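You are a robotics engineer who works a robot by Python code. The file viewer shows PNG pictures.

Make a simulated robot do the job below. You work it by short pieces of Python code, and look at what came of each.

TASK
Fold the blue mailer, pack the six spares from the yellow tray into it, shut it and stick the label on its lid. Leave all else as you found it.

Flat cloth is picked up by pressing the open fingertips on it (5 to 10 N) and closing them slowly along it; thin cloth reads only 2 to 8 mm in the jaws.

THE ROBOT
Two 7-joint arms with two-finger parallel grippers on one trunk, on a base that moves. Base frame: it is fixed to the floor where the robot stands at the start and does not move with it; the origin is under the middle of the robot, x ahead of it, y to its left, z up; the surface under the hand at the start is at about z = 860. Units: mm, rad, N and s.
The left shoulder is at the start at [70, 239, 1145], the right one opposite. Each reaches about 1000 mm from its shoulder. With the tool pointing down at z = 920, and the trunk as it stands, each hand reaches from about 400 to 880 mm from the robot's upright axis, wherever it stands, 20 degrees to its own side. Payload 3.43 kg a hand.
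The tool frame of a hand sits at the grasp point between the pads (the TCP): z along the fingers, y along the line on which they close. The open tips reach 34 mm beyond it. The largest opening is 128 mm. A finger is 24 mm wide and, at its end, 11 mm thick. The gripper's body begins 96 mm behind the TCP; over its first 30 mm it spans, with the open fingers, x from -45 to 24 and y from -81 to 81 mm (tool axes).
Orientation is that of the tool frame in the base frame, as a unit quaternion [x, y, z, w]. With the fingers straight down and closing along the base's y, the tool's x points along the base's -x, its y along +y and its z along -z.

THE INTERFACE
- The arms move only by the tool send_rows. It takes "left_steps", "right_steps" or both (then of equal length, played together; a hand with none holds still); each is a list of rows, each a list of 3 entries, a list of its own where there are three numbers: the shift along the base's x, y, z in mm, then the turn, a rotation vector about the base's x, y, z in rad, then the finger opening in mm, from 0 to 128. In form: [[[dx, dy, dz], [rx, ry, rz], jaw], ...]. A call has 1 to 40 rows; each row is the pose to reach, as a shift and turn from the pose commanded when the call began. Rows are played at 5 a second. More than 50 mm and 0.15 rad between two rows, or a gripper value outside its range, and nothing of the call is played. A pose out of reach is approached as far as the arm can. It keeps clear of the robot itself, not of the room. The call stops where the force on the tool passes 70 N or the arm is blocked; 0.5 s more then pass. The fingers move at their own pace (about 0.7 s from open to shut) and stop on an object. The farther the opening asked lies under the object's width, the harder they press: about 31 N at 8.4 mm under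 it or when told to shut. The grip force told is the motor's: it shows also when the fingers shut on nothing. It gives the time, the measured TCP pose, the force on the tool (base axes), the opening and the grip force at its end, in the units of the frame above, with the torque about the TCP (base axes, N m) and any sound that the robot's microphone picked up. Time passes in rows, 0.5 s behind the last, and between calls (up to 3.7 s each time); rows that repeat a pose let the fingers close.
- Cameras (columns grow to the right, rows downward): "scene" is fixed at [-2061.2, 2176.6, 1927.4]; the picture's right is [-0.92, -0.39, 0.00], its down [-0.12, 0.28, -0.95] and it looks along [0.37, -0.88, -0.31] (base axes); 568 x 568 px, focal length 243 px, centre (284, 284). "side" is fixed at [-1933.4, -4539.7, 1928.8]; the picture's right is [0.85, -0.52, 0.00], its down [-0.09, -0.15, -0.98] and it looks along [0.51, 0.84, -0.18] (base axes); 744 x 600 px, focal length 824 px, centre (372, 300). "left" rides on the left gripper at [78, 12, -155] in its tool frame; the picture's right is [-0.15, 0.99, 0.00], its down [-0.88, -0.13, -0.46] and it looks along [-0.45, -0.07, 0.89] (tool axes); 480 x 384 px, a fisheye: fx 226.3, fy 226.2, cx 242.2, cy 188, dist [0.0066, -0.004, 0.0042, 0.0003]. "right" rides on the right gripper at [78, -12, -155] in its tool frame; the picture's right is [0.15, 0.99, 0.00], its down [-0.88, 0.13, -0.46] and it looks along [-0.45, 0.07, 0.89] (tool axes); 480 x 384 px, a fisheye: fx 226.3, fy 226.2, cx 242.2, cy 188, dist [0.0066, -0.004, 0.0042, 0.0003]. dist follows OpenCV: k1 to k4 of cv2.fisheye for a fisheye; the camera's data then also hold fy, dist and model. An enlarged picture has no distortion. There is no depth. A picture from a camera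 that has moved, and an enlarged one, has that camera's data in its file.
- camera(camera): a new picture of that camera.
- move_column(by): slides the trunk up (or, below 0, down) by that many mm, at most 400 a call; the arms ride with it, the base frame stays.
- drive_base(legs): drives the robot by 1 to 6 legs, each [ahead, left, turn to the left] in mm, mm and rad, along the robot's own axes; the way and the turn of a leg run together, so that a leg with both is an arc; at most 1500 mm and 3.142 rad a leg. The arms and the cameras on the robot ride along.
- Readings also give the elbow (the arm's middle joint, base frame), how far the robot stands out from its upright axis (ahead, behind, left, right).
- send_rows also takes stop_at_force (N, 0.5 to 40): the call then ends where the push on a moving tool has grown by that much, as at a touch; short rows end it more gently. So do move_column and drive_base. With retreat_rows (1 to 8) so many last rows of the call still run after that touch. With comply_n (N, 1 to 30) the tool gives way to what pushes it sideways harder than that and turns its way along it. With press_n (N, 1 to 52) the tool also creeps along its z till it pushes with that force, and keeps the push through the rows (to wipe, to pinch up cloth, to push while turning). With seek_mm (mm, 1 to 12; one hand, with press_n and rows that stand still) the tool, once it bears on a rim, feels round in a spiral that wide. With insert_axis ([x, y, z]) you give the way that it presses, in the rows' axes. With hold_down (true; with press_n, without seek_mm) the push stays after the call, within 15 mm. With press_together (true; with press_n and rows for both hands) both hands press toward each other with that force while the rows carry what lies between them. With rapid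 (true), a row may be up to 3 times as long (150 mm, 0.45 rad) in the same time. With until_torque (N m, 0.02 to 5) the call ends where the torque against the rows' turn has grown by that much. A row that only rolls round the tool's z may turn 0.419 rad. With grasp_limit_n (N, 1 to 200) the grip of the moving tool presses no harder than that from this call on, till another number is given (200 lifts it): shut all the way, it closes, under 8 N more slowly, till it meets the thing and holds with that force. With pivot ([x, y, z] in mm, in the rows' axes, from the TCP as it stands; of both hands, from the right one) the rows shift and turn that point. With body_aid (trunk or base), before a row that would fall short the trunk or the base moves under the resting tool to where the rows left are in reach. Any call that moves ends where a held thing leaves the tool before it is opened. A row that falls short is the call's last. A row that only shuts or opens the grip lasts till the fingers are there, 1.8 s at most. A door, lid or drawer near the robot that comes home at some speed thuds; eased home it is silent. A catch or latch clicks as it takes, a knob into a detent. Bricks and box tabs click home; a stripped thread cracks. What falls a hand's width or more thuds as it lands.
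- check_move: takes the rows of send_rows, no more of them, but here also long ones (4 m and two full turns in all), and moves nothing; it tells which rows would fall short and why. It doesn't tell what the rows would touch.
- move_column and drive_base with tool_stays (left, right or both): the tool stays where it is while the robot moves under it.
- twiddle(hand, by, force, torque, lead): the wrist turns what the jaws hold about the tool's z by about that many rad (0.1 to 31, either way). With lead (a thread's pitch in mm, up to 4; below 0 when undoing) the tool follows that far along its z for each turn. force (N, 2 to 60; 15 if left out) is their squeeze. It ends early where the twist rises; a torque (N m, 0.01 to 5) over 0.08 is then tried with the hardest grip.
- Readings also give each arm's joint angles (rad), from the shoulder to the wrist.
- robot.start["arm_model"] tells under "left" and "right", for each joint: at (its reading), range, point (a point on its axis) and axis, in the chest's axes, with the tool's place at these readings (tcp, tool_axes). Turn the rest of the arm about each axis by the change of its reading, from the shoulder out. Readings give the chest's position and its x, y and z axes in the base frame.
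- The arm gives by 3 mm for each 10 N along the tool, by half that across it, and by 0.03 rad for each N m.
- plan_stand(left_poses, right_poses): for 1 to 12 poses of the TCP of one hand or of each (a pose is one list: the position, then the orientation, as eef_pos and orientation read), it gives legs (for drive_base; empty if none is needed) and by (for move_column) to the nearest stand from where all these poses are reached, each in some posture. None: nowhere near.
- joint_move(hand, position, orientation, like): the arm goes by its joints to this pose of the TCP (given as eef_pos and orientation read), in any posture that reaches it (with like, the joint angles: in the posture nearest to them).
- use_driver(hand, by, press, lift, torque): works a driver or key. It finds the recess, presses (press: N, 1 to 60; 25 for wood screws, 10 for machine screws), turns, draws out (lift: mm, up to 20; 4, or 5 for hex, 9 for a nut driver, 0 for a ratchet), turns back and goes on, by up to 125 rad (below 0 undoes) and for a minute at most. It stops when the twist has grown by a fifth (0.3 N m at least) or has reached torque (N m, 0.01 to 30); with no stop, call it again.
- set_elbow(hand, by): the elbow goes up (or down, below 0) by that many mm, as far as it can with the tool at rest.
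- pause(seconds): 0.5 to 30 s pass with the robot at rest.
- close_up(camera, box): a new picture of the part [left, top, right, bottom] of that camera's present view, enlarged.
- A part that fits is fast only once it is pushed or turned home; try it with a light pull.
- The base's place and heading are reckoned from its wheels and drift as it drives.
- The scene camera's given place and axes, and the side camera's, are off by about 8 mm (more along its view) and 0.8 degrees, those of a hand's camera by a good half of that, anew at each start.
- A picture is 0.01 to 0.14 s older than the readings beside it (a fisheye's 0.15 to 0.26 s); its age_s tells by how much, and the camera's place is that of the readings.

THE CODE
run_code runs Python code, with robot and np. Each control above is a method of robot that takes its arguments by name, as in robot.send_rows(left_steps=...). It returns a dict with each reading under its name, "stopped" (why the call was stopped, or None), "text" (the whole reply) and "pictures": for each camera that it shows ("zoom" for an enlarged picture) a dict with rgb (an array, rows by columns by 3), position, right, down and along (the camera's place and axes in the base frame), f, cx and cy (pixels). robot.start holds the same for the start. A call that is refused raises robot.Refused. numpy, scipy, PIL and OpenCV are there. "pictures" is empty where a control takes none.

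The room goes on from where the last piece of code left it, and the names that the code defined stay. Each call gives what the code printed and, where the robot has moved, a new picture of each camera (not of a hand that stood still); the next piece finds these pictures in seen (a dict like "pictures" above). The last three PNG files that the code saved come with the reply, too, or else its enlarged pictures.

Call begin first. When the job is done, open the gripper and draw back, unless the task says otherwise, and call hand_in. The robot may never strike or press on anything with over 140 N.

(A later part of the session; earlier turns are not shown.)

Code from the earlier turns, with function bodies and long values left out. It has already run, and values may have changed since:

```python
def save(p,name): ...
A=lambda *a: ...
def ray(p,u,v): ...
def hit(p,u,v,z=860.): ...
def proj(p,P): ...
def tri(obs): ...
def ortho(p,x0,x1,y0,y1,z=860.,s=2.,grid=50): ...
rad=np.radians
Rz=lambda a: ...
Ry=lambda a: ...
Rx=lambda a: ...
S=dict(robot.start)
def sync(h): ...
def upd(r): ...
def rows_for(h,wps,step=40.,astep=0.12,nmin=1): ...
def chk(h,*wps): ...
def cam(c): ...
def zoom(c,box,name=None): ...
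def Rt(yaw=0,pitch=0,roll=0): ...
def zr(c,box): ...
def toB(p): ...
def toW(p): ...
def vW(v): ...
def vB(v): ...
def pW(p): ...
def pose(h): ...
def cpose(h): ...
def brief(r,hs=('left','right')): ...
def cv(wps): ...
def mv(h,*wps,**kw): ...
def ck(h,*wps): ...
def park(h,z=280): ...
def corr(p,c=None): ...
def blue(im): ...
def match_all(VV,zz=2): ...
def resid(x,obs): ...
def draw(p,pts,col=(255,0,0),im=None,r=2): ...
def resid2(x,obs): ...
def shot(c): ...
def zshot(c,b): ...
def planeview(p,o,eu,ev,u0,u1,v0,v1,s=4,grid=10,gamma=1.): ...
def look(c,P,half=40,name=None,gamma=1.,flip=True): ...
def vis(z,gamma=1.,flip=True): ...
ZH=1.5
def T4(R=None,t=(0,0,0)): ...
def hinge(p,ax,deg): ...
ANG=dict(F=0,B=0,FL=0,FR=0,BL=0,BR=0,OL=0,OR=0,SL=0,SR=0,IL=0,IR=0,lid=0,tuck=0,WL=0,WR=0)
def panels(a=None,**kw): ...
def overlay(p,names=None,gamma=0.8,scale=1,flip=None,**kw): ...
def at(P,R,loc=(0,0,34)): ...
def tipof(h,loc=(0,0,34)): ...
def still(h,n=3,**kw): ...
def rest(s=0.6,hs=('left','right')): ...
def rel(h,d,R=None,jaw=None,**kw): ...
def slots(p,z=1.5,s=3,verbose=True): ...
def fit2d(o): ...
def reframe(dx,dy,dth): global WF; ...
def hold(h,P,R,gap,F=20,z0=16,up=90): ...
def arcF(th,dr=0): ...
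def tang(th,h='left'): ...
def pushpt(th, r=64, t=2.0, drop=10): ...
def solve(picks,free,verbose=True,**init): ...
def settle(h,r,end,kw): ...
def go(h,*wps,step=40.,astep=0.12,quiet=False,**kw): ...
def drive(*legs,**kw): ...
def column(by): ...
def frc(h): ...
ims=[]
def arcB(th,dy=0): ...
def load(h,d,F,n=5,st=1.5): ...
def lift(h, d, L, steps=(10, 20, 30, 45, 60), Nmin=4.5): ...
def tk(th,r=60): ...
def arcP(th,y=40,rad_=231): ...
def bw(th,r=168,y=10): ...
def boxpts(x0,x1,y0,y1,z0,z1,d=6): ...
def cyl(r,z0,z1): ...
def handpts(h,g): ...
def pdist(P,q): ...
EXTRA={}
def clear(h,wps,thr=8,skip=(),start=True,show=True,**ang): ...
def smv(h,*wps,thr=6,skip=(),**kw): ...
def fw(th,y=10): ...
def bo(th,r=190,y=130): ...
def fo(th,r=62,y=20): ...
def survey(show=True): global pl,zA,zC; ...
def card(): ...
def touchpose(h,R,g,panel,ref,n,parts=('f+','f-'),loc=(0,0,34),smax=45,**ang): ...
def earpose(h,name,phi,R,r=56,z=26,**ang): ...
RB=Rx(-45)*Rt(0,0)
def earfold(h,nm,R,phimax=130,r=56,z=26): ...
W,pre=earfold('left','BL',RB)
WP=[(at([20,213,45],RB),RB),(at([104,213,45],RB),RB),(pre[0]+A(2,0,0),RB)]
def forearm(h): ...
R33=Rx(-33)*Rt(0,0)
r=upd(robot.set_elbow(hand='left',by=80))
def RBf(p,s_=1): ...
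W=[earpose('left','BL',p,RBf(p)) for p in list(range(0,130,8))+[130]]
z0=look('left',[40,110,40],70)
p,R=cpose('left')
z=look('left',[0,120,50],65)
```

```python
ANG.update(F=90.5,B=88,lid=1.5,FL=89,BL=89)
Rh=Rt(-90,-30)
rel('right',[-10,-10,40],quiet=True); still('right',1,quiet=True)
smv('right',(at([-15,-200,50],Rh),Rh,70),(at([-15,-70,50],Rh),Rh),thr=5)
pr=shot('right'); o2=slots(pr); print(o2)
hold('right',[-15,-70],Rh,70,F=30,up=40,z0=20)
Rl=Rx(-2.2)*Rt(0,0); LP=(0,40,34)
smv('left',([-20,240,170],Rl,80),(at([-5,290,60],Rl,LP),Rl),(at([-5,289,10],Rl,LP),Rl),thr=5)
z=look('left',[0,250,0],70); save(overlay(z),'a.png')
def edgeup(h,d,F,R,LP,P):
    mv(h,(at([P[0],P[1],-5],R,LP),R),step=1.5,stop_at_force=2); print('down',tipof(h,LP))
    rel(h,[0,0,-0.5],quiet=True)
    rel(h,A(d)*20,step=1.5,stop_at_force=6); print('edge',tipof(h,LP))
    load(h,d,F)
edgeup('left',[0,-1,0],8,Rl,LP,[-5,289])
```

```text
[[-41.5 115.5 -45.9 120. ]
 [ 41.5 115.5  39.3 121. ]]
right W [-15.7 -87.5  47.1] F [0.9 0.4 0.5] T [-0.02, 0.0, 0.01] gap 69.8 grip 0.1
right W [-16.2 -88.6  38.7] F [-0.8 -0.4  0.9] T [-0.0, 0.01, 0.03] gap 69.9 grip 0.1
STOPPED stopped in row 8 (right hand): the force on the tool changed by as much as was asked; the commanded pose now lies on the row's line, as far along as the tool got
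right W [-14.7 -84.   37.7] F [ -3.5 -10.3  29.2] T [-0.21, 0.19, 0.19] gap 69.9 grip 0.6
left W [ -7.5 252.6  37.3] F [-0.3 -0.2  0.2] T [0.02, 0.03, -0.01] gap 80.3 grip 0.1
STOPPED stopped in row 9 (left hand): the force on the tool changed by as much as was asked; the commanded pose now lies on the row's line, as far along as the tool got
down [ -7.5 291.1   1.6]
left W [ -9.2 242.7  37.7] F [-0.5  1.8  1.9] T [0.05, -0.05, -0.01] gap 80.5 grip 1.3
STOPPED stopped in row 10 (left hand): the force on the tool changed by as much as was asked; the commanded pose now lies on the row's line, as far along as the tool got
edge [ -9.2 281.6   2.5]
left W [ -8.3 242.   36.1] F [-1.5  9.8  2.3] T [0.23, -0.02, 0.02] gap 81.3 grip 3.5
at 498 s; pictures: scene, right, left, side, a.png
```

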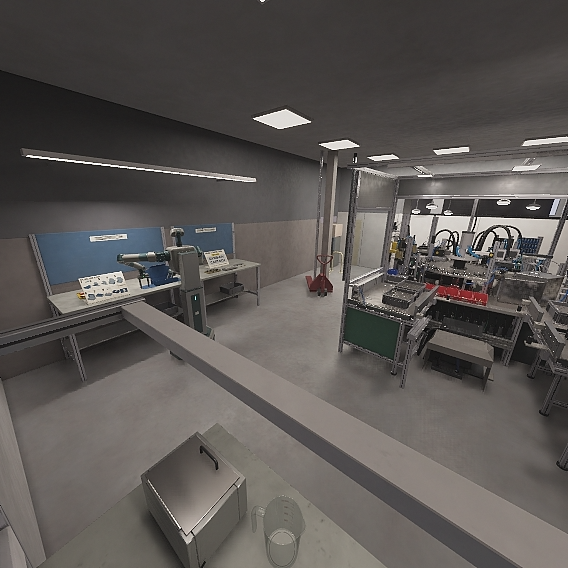

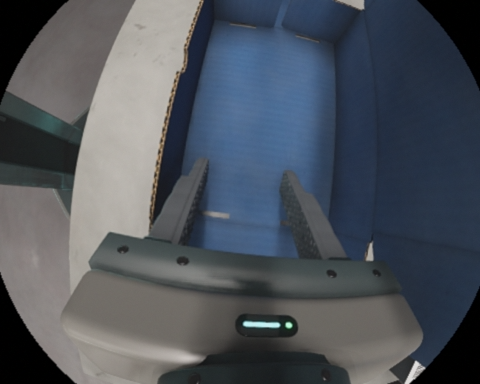

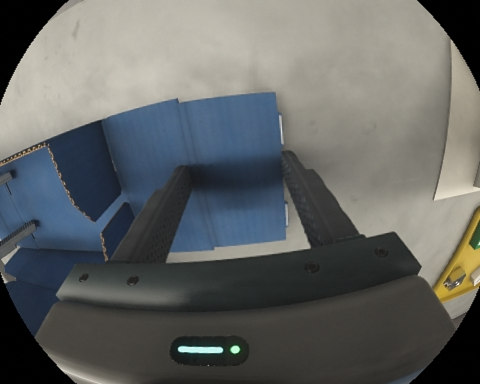

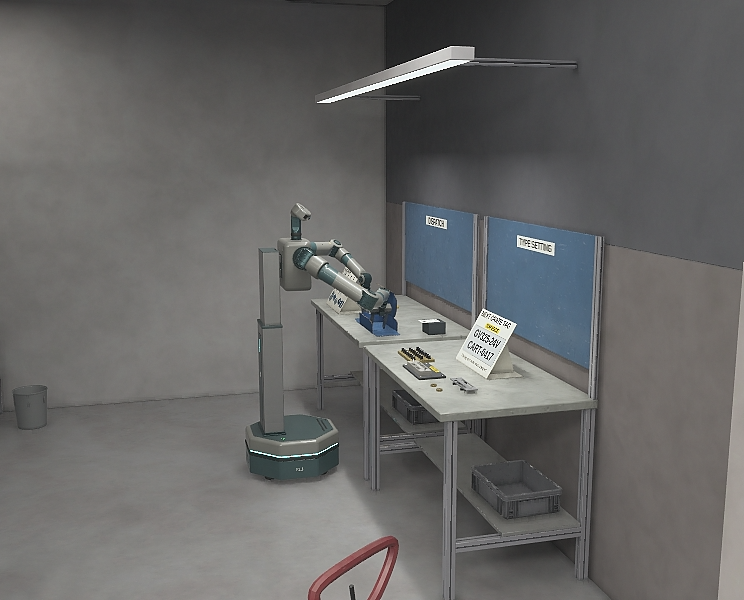

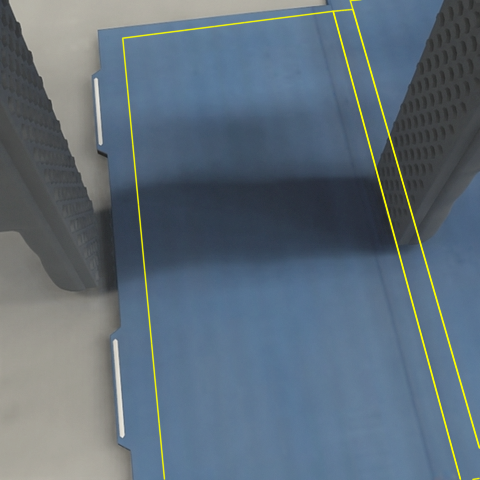

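```python
reframe(0,4,0); card()
def edgepos(o,b):
    return A(75.5*np.cos(rad(o))+80*np.cos(rad(o+b)),75.5*np.sin(rad(o))+80*np.sin(rad(o+b)))
pS0,_=cpose('left')
def sp(o,b,sy=1,back=0):
    e=edgepos(o,b); return (pS0+A(0,sy*(e[0]-155.5+back),e[1]),None)
def seq(h,a,b_,sy,n=6,back=0):
    mv(h,*[sp(*(A(a)+(A(b_)-A(a))*t),sy,back) for t in np.linspace(0,1,n+1)[1:]],(None,None,None,2),quiet=True); print(b_,frc(h),tipof(h,LP))
path=[(0,0),(0,8),(1,18),(4,30),(14,35),(28,35),(45,35)]
for a,b in zip(path[:-1],path[1:]):
    seq('left',a,b,1)
    if frc('left')[1]<0.8: print('lost');break
z=look('left',[0,170,50],80); save(overlay(z,OL=b[0],SL=b[1]),'a.png')
```

```text
frame [ 707.2 -190.   860. ] -15.77
(0, 8) [-1.   9.7  0.8] [ -8.  276.8  12.7]
(1, 18) [0.6 8.2 1.2] [ -8.6 271.7  27.6]
(4, 30) [0.  5.8 1.7] [ -8.  261.4  50.6]
(14, 35) [1.  3.6 1.8] [ -7.4 245.8  78.3]
(28, 35) [-0.2  1.6 -0.5] [ -6.8 220.6 107.4]
(45, 35) [0.  0.9 0.4] [ -9.7 185.3 131.7]
at 508 s; pictures: scene, left, side, a.png
```

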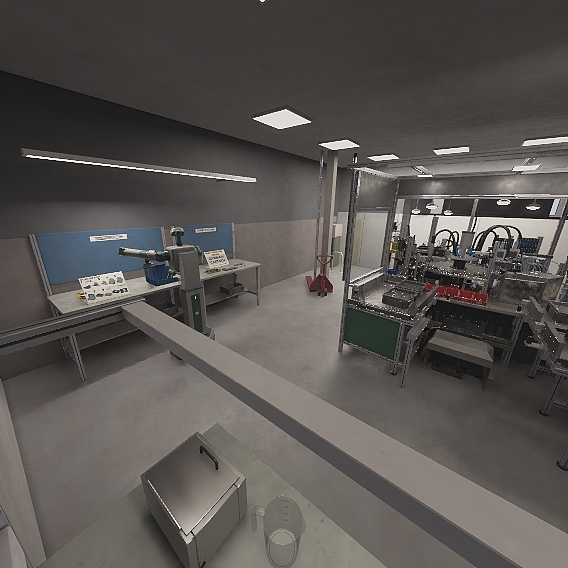

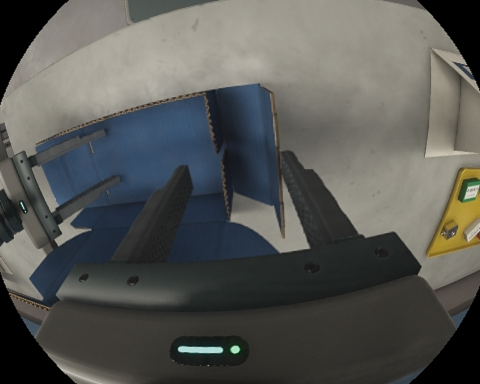

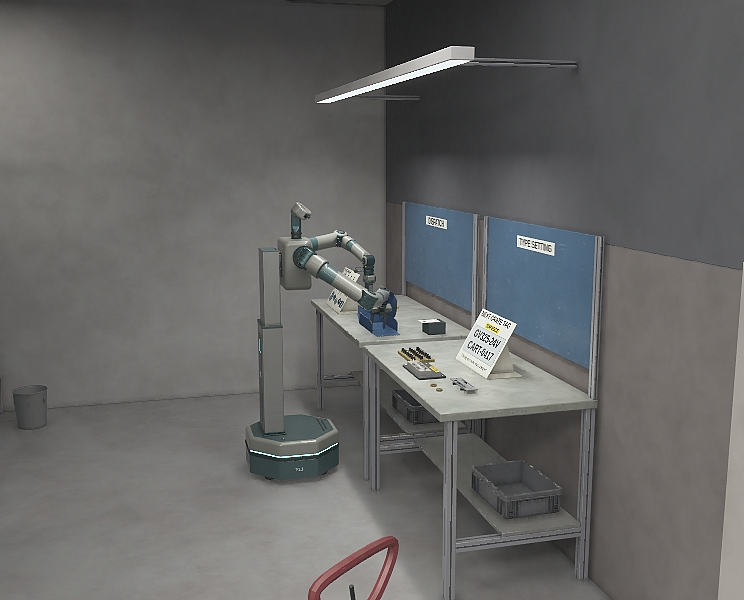

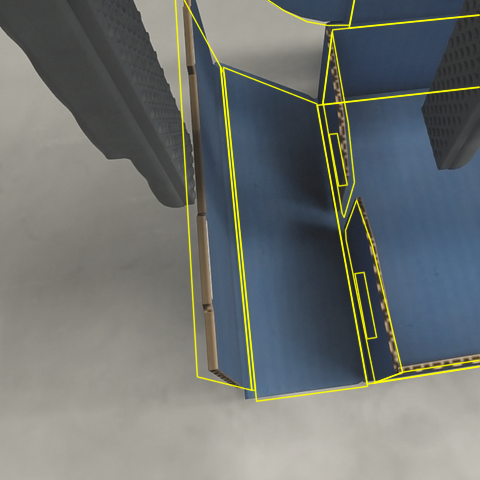

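```python
def spush(o,b,r=62,sy=1,x=-10):
    # point on the outer face of the inner wall, r from the strip
    a=rad(o+b); y=122+75.5*np.cos(rad(o))+r*np.cos(a)+2*np.sin(a); z=ZH+75.5*np.sin(rad(o))+r*np.sin(a)-2*np.cos(a)
    return A(x,sy*y,z)
WP=[(at(spush(o,b,r),Rl,LP),Rl) for o,b,r in ((52,35,72),(60,32,66),(68,30,62),(76,28,62),(83,28,62),(88,28,62))]
clear('left',WP,thr=12,skip=('OL','SL','IL'))
for w in WP: mv('left',w,(None,None,None,1),step=6,quiet=True); print(frc('left'),end=' ')
z0=look('left',[0,120,80],80)
mv('left',*WP[::-1][1:],(at([-10,235,120],Rl,LP),Rl),step=12,quiet=True)
z=look('left',[0,150,70],80)
save(np.hstack([overlay(z0,OL=88,SL=28),overlay(z,OL=57,SL=20)]),'a.png')
```

```text
clear left {'body/tuck': (2.8, 5)}
[0.  1.  0.2] [1.6 1.4 1.1] [-0.7  0.4  1.3] [1.1 0.5 1.3] [-0.4  0.3  1.6] [ 0.5  0.5 -0.9]
at 518 s; pictures: scene, left, side, a.png
```

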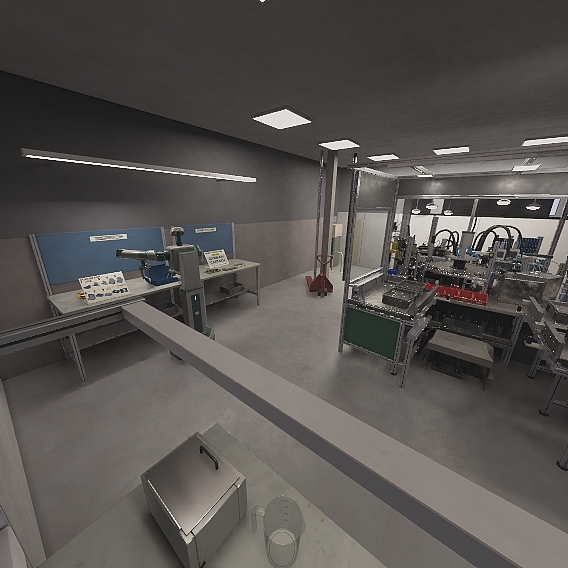

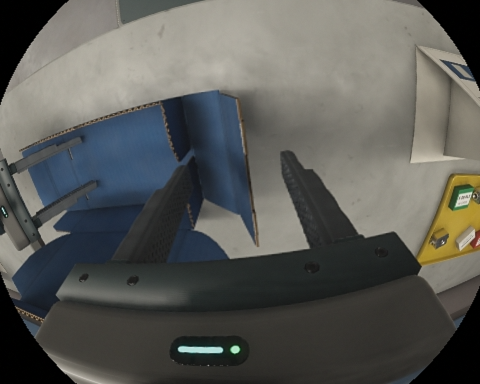

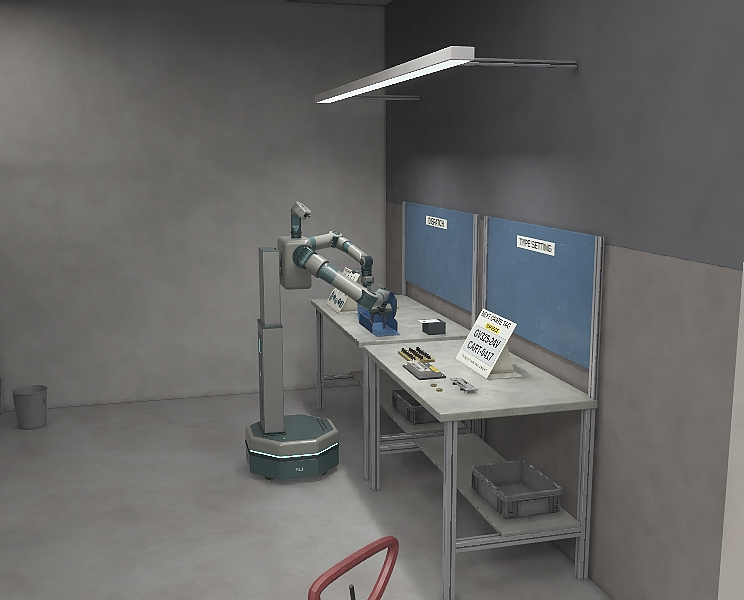

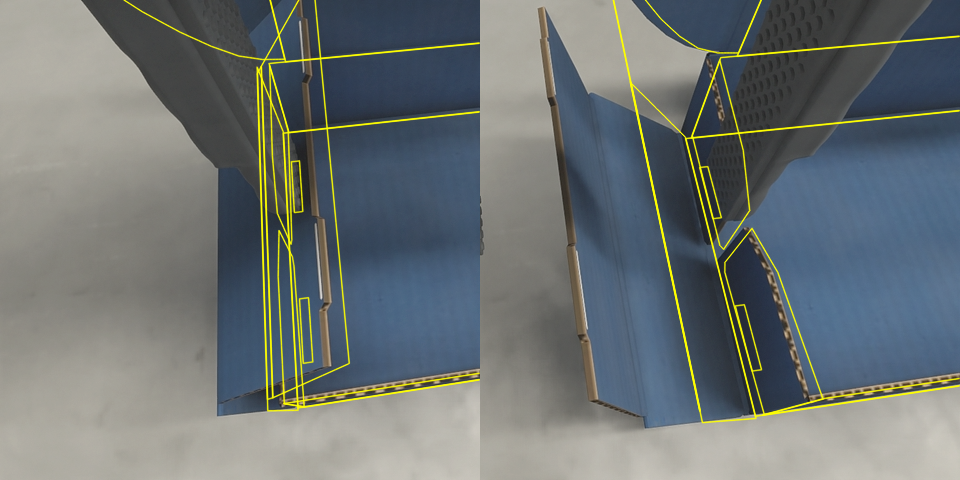

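```python
def strad(Pi,Po,sy=1,x=-10,pitch=8):
    Pi=A(Pi);Po=A(Po); d=Pi-Po; g=float(np.linalg.norm(d)); roll=np.degrees(np.arctan2(d[1],-d[0])); m=(Pi+Po)/2
    R=Rx(-sy*roll)*Ry(-pitch)*Rt(0,0)
    return (at([x,sy*m[0],m[1]],R),R,round(g,1))
APP=[((190,105),(238,69)),((150,105),(198,69)),((125,102),(167,54)),((110,104),(152,56)),((92,112),(137,61)),((78,116),(126,64))]
WP=[strad(*a) for a in APP]; print([w[2] for w in WP])
ANG.update(OL=43,SL=45)
pre=[(at([-10,240,175],Rl,LP),Rl),(at([-10,290,175],Rl,LP),Rl),(WP[0][0]+A(0,10,50),WP[0][1],60),WP[0]]
clear('left',pre,thr=15)
clear('left',WP,thr=15,skip=('OL','SL','IL'),start=False)
smv('left',*pre,thr=5); print(forearm('left'))
ims=[]
for k,w in enumerate(WP[1:]):
    g=64 if k>0 else 60
    mv('left',(w[0],w[1],w[2] if k>0 else 60),(None,None,None,1),step=6,astep=0.05,quiet=True); print(frc('left'),end=' ')
    if k in(1,4): ims.append(vis(look('left',[0,120,80],80)))
save(np.hstack(ims),'a.png'); save(overlay(look('right',[0,100,70],80),OL=88,SL=50,flip=False),'b.png')
```

```text
[60.0, 60.0, 63.8, 63.8, 68.0, 70.8]
clear left {'f-/IL': (-0.5, 3)}
clear left {'f+/FL': (3.8, 5), 'f+/BL': (7.5, 5)}
Traceback (most recent call last):
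  File "code65", line 12, in <module>
    smv('left',*pre,thr=5); print(forearm('left'))
    ~~~^^^^^^^^^^^^^^^^^^^
  File "code45", line 47, in smv
    if res: raise Exception('too close '+str(res))
            ^^^^^^^^^^^^^^^^^^^^^^^^^^^^^^^^^^^^^^
Exception: too close {('f-', 'IL'): (-0.5, 3)}
at 518 s; pictures: none, as the robot has not moved
```

```python
APP=[((205,105),(253,69)),((150,105),(198,69)),((125,102),(168,54)),((110,104),(153,56)),((92,112),(138,61)),((79,116),(128,64))]
WP=[strad(*a) for a in APP]
pre=[(at([-10,240,175],Rl,LP),Rl),(at([-10,300,175],Rl,LP),Rl),(WP[0][0]+A(0,5,50),WP[0][1],60),WP[0]]
smv('left',*pre,thr=5); print(forearm('left'))
ims=[]
for k,w in enumerate(WP[1:]):
    mv('left',(w[0],w[1],(60,64,64,68,71)[k]),(None,None,None,1),step=6,astep=0.05,quiet=True); print(frc('left'),end=' ')
    if k in(1,4): ims.append(vis(look('left',[0,120,80],80)))
save(np.hstack(ims),'a.png'); save(overlay(look('right',[0,100,70],80),OL=88,SL=50,flip=False),'b.png')
```

```text
54
[1.1 0.5 2.1] [-4.  13.  10.8] [-6.7 25.  25.3] [-11.   20.1  62.8] left W [ -9.8 137.4 130. ] F [-6.5  5.7 17.5] T [0.35, 0.49, -0.04] gap 69.6 grip 0.1
STOPPED stopped in row 2 (left hand): the force on the tool passed its limit at 73 N (the readings are from after the stop); the commanded pose is now the measured one
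[-6.5  5.7 17.5]
at 528 s; hardest force stop 73 N; pictures: scene, right, left, side, a.png, b.png
```

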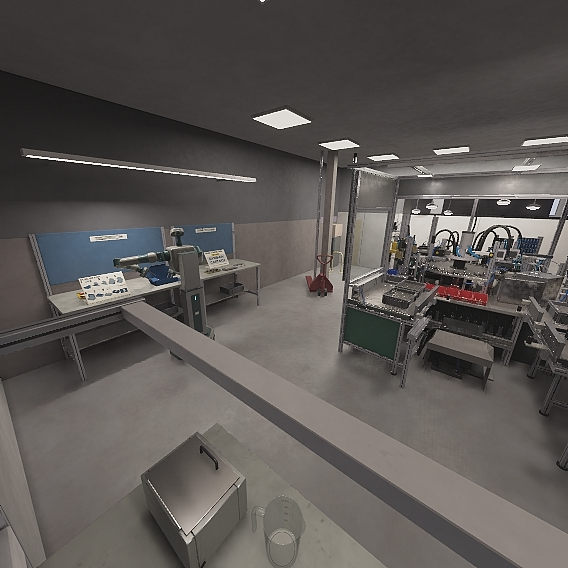

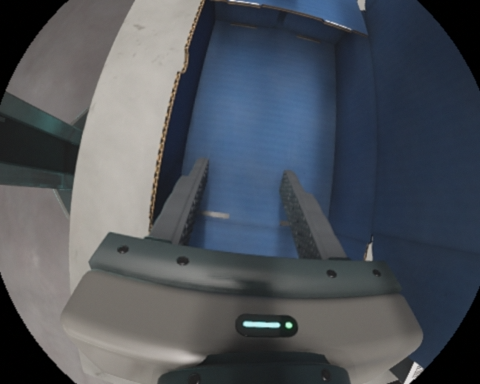

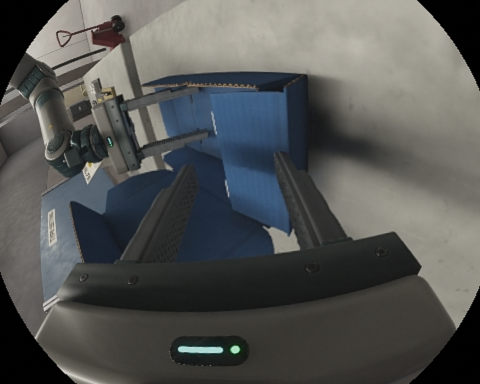

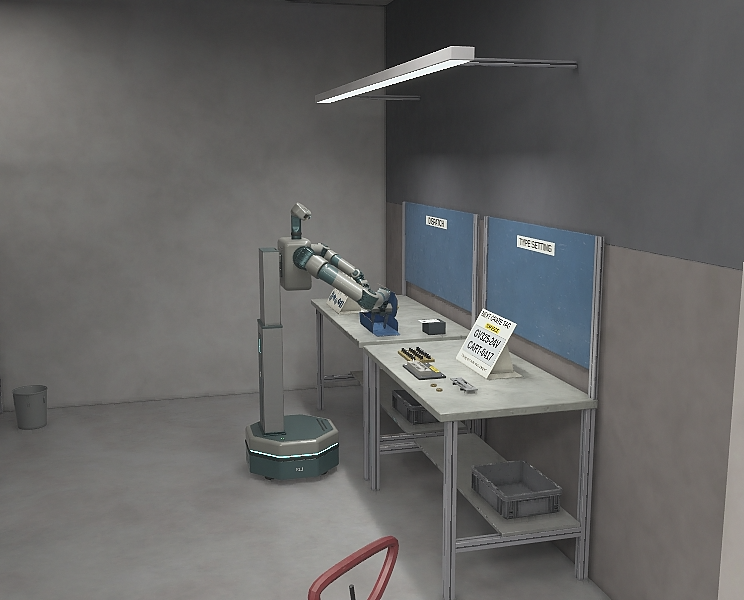

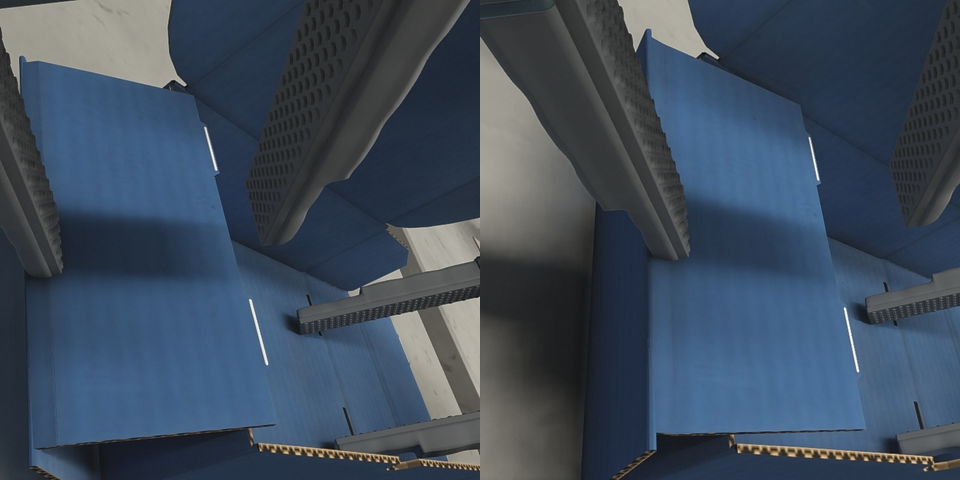

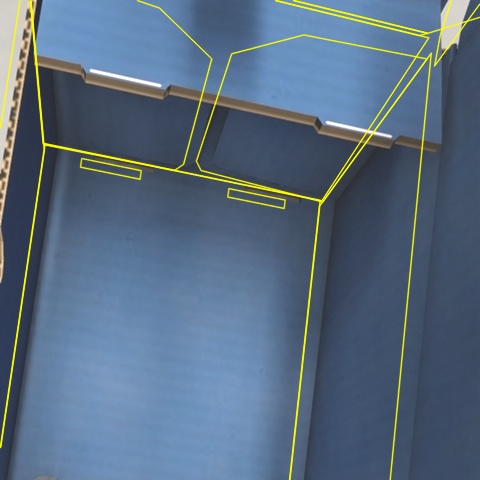

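```python
print(tipof('left',(0,35,34)),tipof('left',(0,-35,34)))
p,R=cpose('left')
mv('left',(p+A(0,8,25),None),(p+A(0,20,70),None),step=8)
mv('left',([-50,150,220],Rt(0,5),128))
z=look('left',[0,130,50],60); z2=look('right',[0,110,50],70)
save(np.hstack([overlay(z,OL=55,SL=80),overlay(z2,OL=55,SL=80,flip=False)]),'a.png')
save(np.hstack([vis(z),vis(z2,flip=False)]),'b.png'); rest()
```

```text
[ -5.1 136.1  81.4] [ -5.   89.  133.2]
left W [-11.6 154.  191.7] F [0.4 0.2 0.8] T [0.03, -0.0, 0.02] gap 71.0 grip 0.0
left W [-50.8 148.6 222.7] F [-0.1  1.2 -0.5] T [0.01, -0.01, 0.03] gap 127.9 grip 0.1
left W [-50.8 148.9 222.5] F [0.3 0.9 0.2] T [-0.01, -0.01, -0.03] gap 127.9 grip 0.0
right W [ -8.7 -87.8  38.5] F [-0.3 -2.3  8. ] T [0.0, -0.01, 0.01] gap 70.0 grip 0.0
at 534 s; pictures: scene, left, side, a.png, b.png
```

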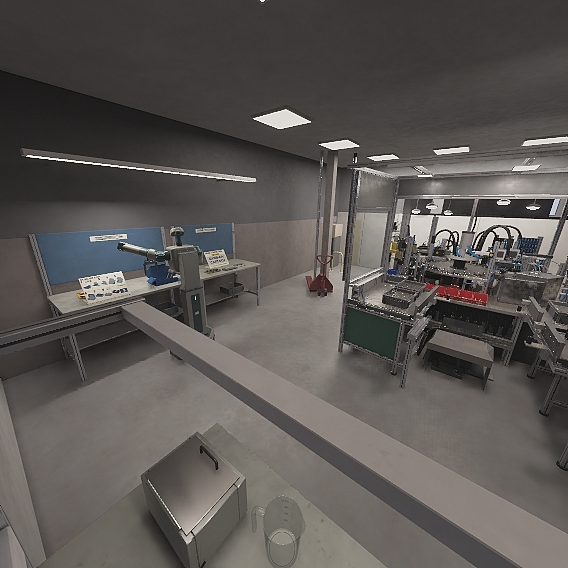

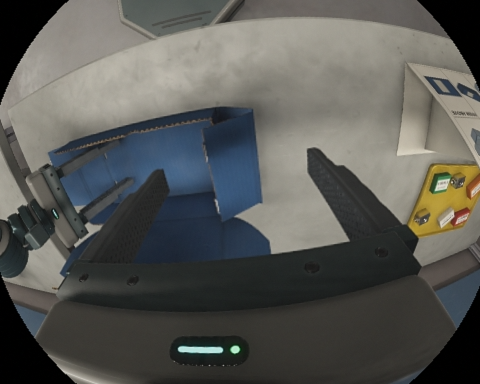

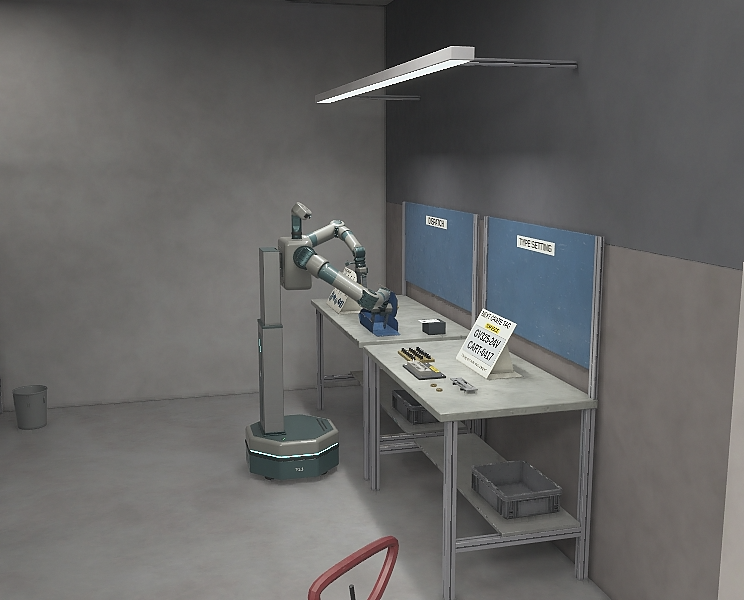

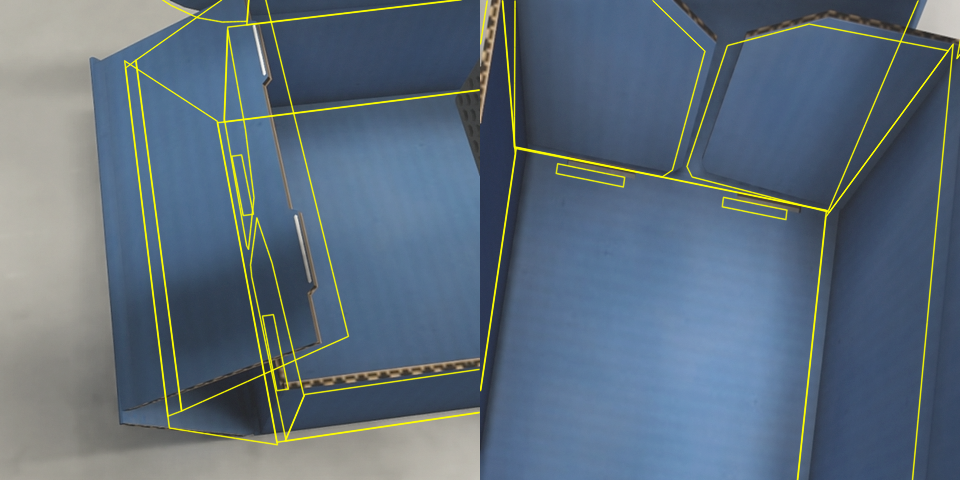

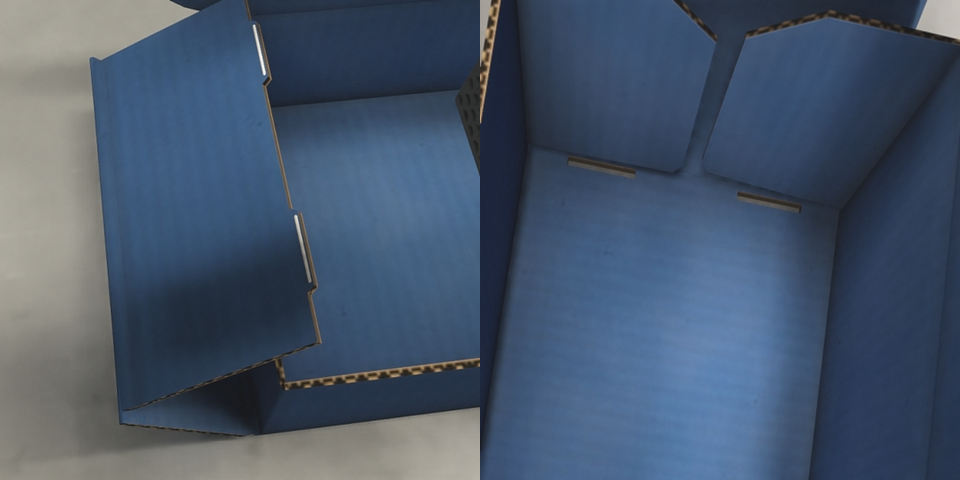

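```python
r=still('right',8,press_n=28,hold_down=True,insert_axis=[0,0,-1])
z=look('left',[0,130,50],75); z2=look('right',[0,100,50],85); pr=shot('right'); print(slots(pr))
save(np.hstack([vis(z,flip=False),vis(z2,flip=False)]),'b.png')
save(np.hstack([overlay(z,OL=45,SL=93,flip=False),overlay(z2,OL=45,SL=93,flip=False)]),'a.png')
```

```text
right W [ -8.6 -88.   38.2] F [-4.4 -3.5 28.9] T [0.07, 0.17, -0.07] gap 70.0 grip 0.1
[[-41.5 115.5 -36.3 122.4]
 [ 41.5 115.5  49.1 122.1]]
at 536 s; pictures: scene, side, b.png, a.png
```

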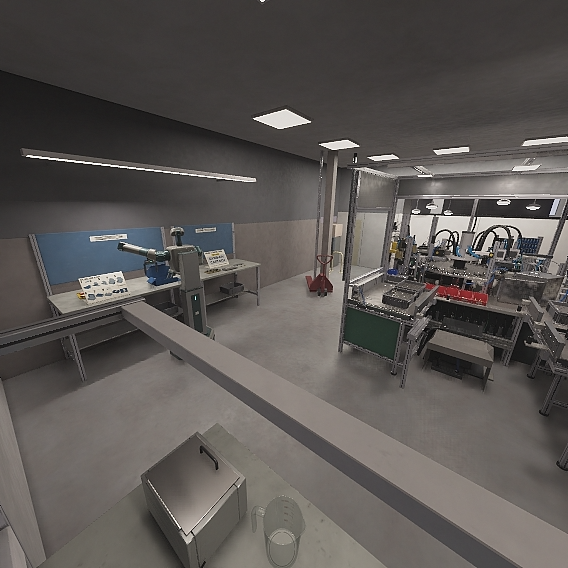

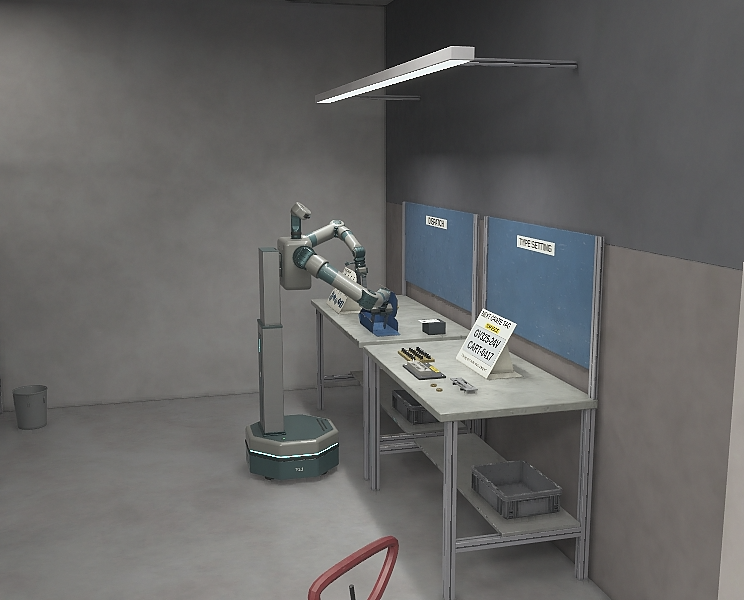

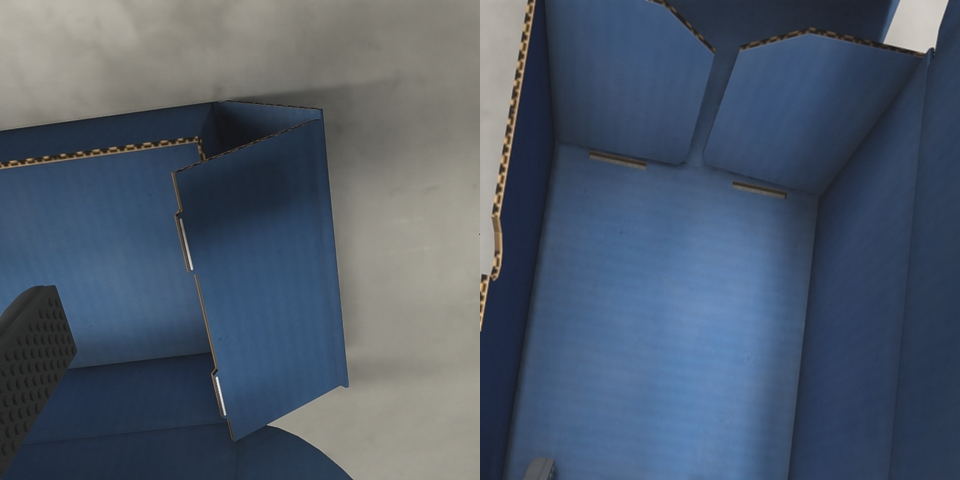

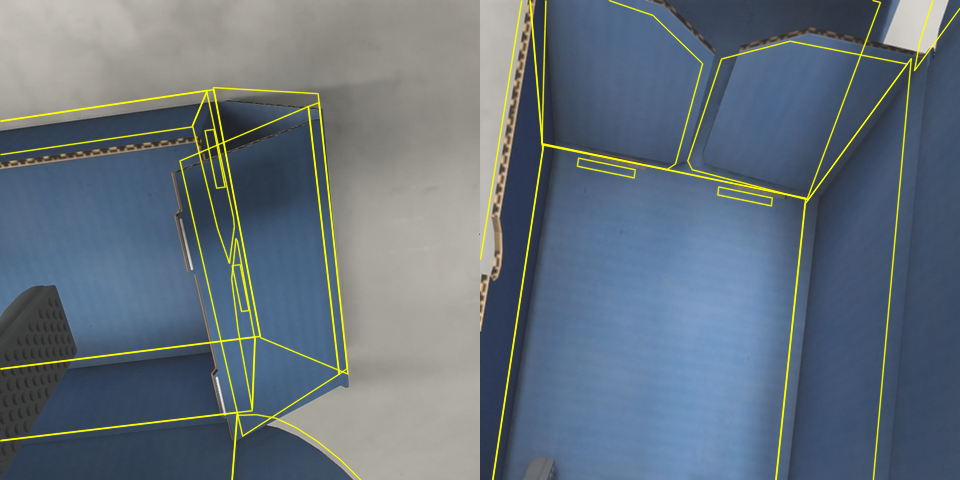

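```python
s_=solve([(z,217,101,'OL',0),(z,322,110,'OL',1),(z,347,386,'OL',2),(z,175,172,'IL',1),(z,233,440,'IL',2),(z,198,140,'F',2)],['dx','dy','dth','OL','SL','F'],OL=45,SL=93)
reframe(s_['dx'],s_['dy'],s_['dth']); card(); ANG.update(OL=s_['OL'],SL=s_['SL'])
def po45(o,r=52,off=3.5): a=rad(o); return A(122+r*np.cos(a)+off*np.sin(a),ZH+r*np.sin(a)-off*np.cos(a))
def w45(P,g=100,roll=45,sy=1): return strad(P+g*A(-np.cos(rad(roll)),np.sin(rad(roll))),P,sy)
P1=po45(ANG['OL'],52,14)
pre=[([-30,240,215],Rx(-30)*Rt(0,8),100),w45(P1+A(45,50)),w45(P1)]
clear('left',pre,thr=25)
for o in (50,60,70,80,88): clear('left',[w45(po45(o))],thr=15,start=False,OL=o)
```

```text
{'dx': 5.1, 'dy': 0.2, 'dth': -0.9, 'OL': 45.3, 'SL': 98.6, 'F': 89.9} res [ 1.  -0.8 -0.2  0.3 -0.7 -1.4  0.1  1.6  0.  -0.9 -0.3  0.1]
frame [ 712.2 -191.2  860. ] -16.67
clear left {'f+/OL': (11.3, 2), 'f+/SL': (11.3, 2), 'f+/IL': (18.3, 2), 'f-/IL': (5.3, 2), 'f+/table': (19.7, 2)}
clear left {'f+/OL': (1.9, 0), 'f+/SL': (4.0, 0), 'f+/IL': (10.8, 0)}
clear left {'f+/OL': (1.6, 0), 'f+/SL': (8.0, 0), 'f+/IL': (14.4, 0)}
clear left {'f+/OL': (1.3, 0), 'f+/SL': (11.6, 0)}
clear left {'f+/FL': (12.3, 0), 'f+/BL': (14.6, 0), 'f+/OL': (1.0, 0), 'f+/SL': (14.8, 0)}
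clear left {'f+/FL': (5.2, 0), 'f+/BL': (7.7, 0), 'f+/OL': (0.9, 0)}
at 536 s; pictures: none, as the robot has not moved
```

```python
pre=[([-30,240,215],Rx(-30)*Rt(0,8),110),w45(P1+A(45,50),110)]
smv('left',*pre); print(forearm('left'))
r=mv('left',w45(P1,110),step=8,stop_at_force=6)
ims=[vis(look('left',[0,130,60],75))]
for os_ in ((45,52,60),(68,76,82),(86,88)):
    r=mv('left',*[w45(po45(o,off=3),110) for o in os_],step=4,stop_at_force=8)
    if r['stopped']: break
ims.append(vis(look('left',[0,100,60],75)))
save(np.hstack(ims),'a.png'); print(tipof('left',(0,55,34)))
z2=look('right',[0,90,60],95); save(overlay(z2,OL=88,flip=False),'b.png')
```

```text
77
left W [-13.7 154.9  90.7] F [-0.  -0.9 -0.7] T [-0.01, -0.0, -0.01] gap 110.0 grip 0.0
left W [-13.5 134.8 108.2] F [-0.2  0.2 -0.7] T [0.02, -0.08, 0.0] gap 110.1 grip 1.0
left W [-15.9 117.7 115.8] F [-0.3  2.6 -1.4] T [0.14, -0.04, -0.02] gap 110.3 grip 1.2
left W [-14.3 112.3 116.3] F [ 0.   2.4 -0.2] T [0.13, -0.0, 0.05] gap 110.3 grip 0.7
[ -9.5 127.5  53.6]
at 547 s; pictures: scene, left, side, a.png, b.png
```

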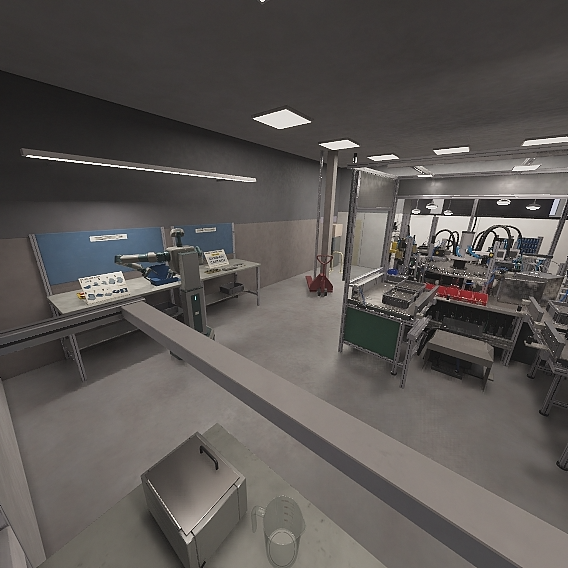

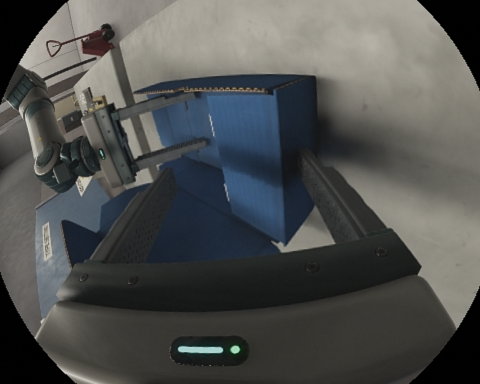

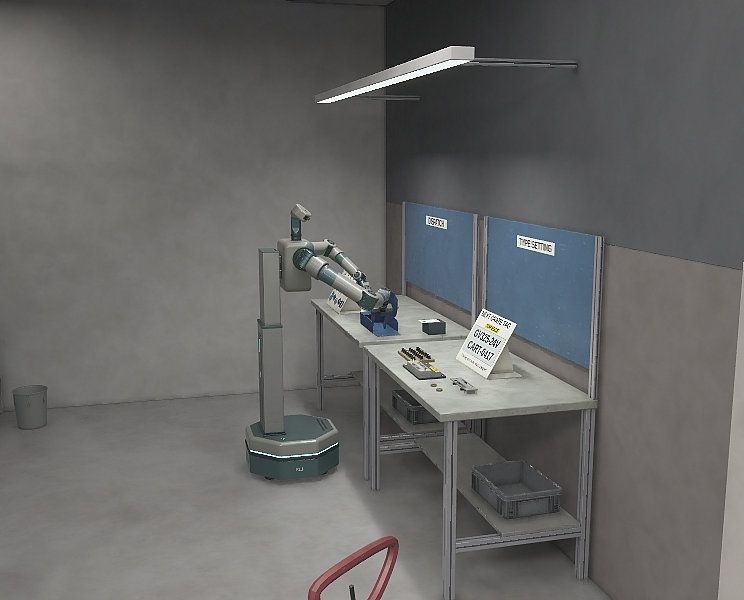

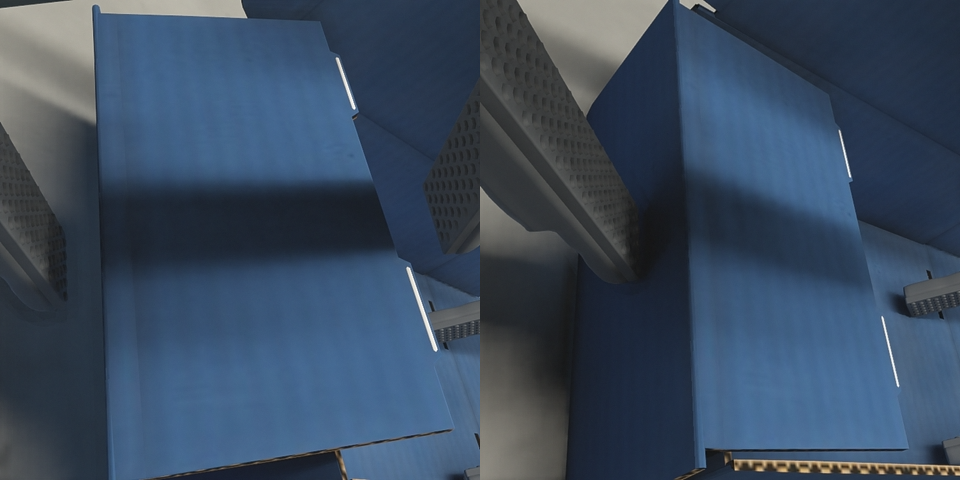

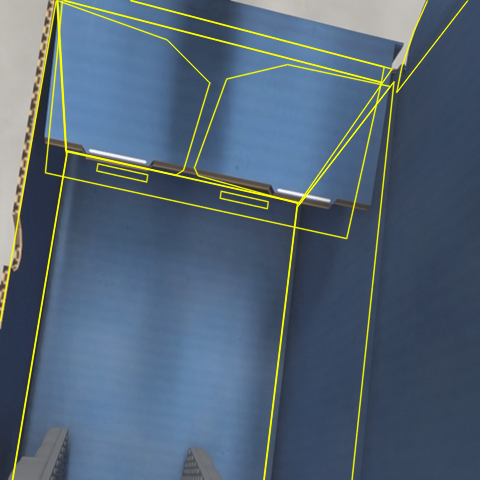

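```python
def rollrows(keys,sy=1,dg=4.,x=-10):
    out=[]
    for (a,b),(c,d) in zip(keys[:-1],keys[1:]):
        g0=np.linalg.norm(A(a)-A(b)); g1=np.linalg.norm(A(c)-A(d)); n=max(1,int(abs(g1-g0)/3.2))
        for t in np.arange(1,n+1)/n: out.append(strad(A(a)+(A(c)-A(a))*t,A(b)+(A(d)-A(b))*t,sy,x))
    return out
Po=po45(88,off=3)
K=[(Po+110*A(-.7071,.7071),Po),((55,105),(126,53)),((60,85),(125.5,53)),((61,72),(125,50)),((64,57),(125,45)),((76,39),(125,35)),((93,27),(124.5,26)),((104,23),(124.5,23))]
clear('left',rollrows(K),thr=15,skip=('OL','SL','IL','FL','BL'))
r=mv('left',*rollrows(K[:4]),step=8,astep=0.06,stop_at_force=12)
ims=[overlay(look('right',[0,90,60],95),OL=88,SL=95,flip=False)]
if not r['stopped']:
    r=mv('left',*rollrows(K[3:6]),step=6,astep=0.06,stop_at_force=12)
    ims.append(overlay(look('right',[0,90,60],95),OL=89,SL=90,IL=45,flip=False))
ims.append(vis(look('left',[0,100,50],75)))
save(np.hstack(ims),'a.png')
```

```text
clear left {}
left W [-13.7 102.8  92.2] F [0.1 1.1 0.2] T [0.03, -0.01, 0.0] gap 68.1 grip 0.9
left W [-14.8 102.2  72.3] F [ 0.3 -0.6  3. ] T [-0.06, 0.02, -0.04] gap 49.2 grip 1.8
at 552 s; pictures: scene, left, side, a.png
```

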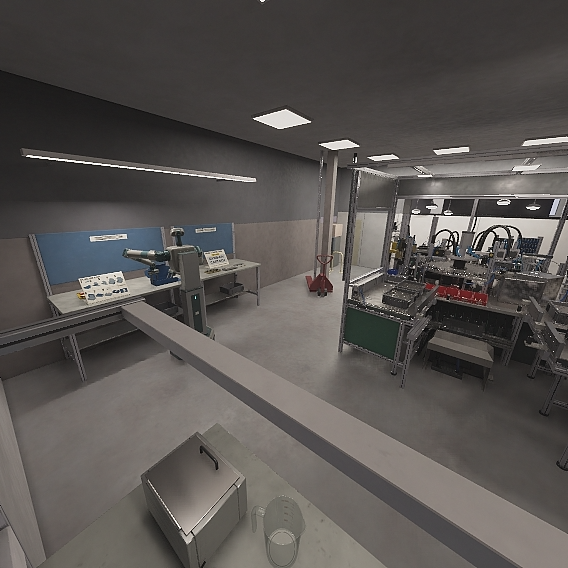

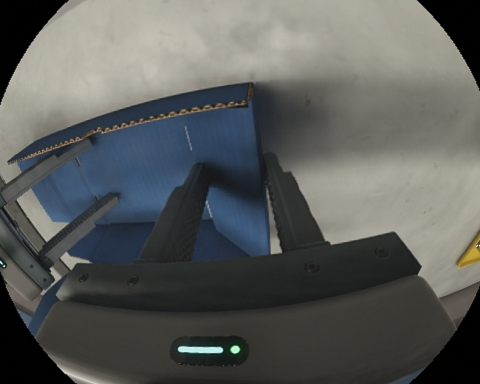

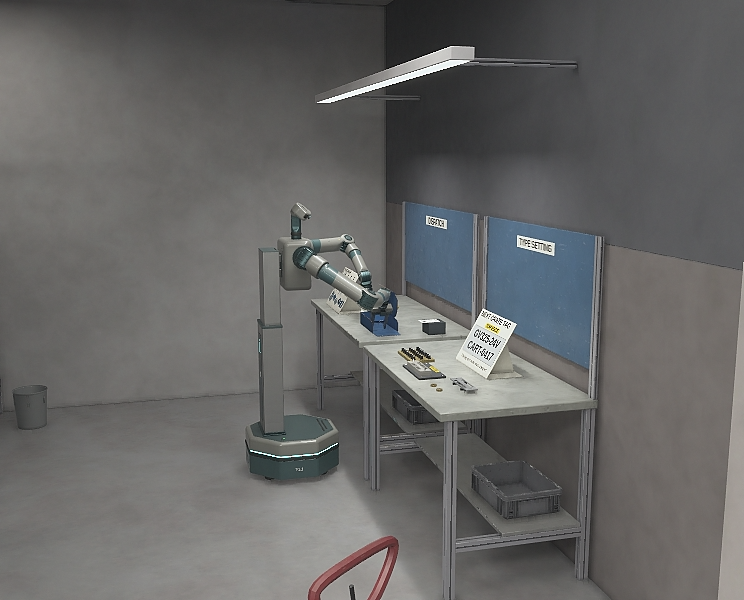

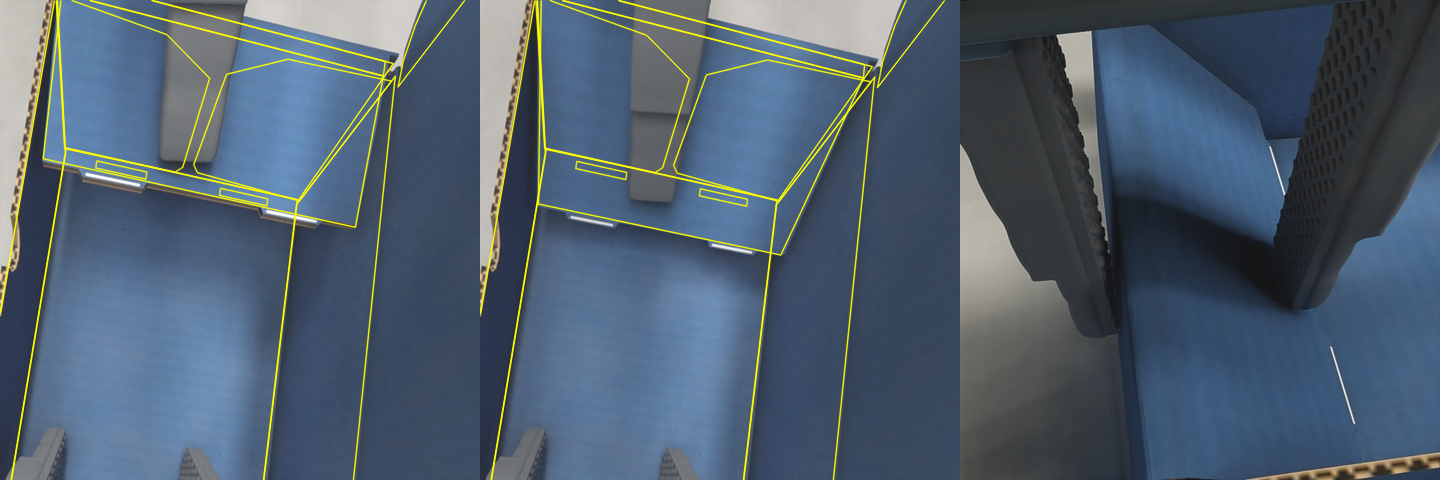

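```python
r=mv('left',*rollrows(K[5:]),step=6,astep=0.06,stop_at_force=12)
ims=[vis(look('right',[0,110,30],60),flip=False)]
if not r['stopped']:
    R=Ry(-8)*Rt(0,0)
    r=mv('left',(at([-10,116.5,23],R),R,15),(at([-10,118,23],R),R,11),(at([-10,118.7,23],R),R,7),(None,None,3),(None,None,None,3)); print(r['text'][-200:])
    ims.append(vis(look('right',[0,110,30],60),flip=False))
ims.append(vis(look('left',[0,110,50],75)))
save(np.hstack(ims),'a.png')
```

```text
left W [-13.1 107.   65.5] F [0.3 1.8 0.1] T [0.05, -0.0, 0.0] gap 35.9 grip 3.6
STOPPED stopped in row 4 (left hand): the force on the tool changed by as much as was asked; the commanded pose now lies on the row's line, as far along as the tool got
at 553 s; pictures: scene, left, side, a.png
```

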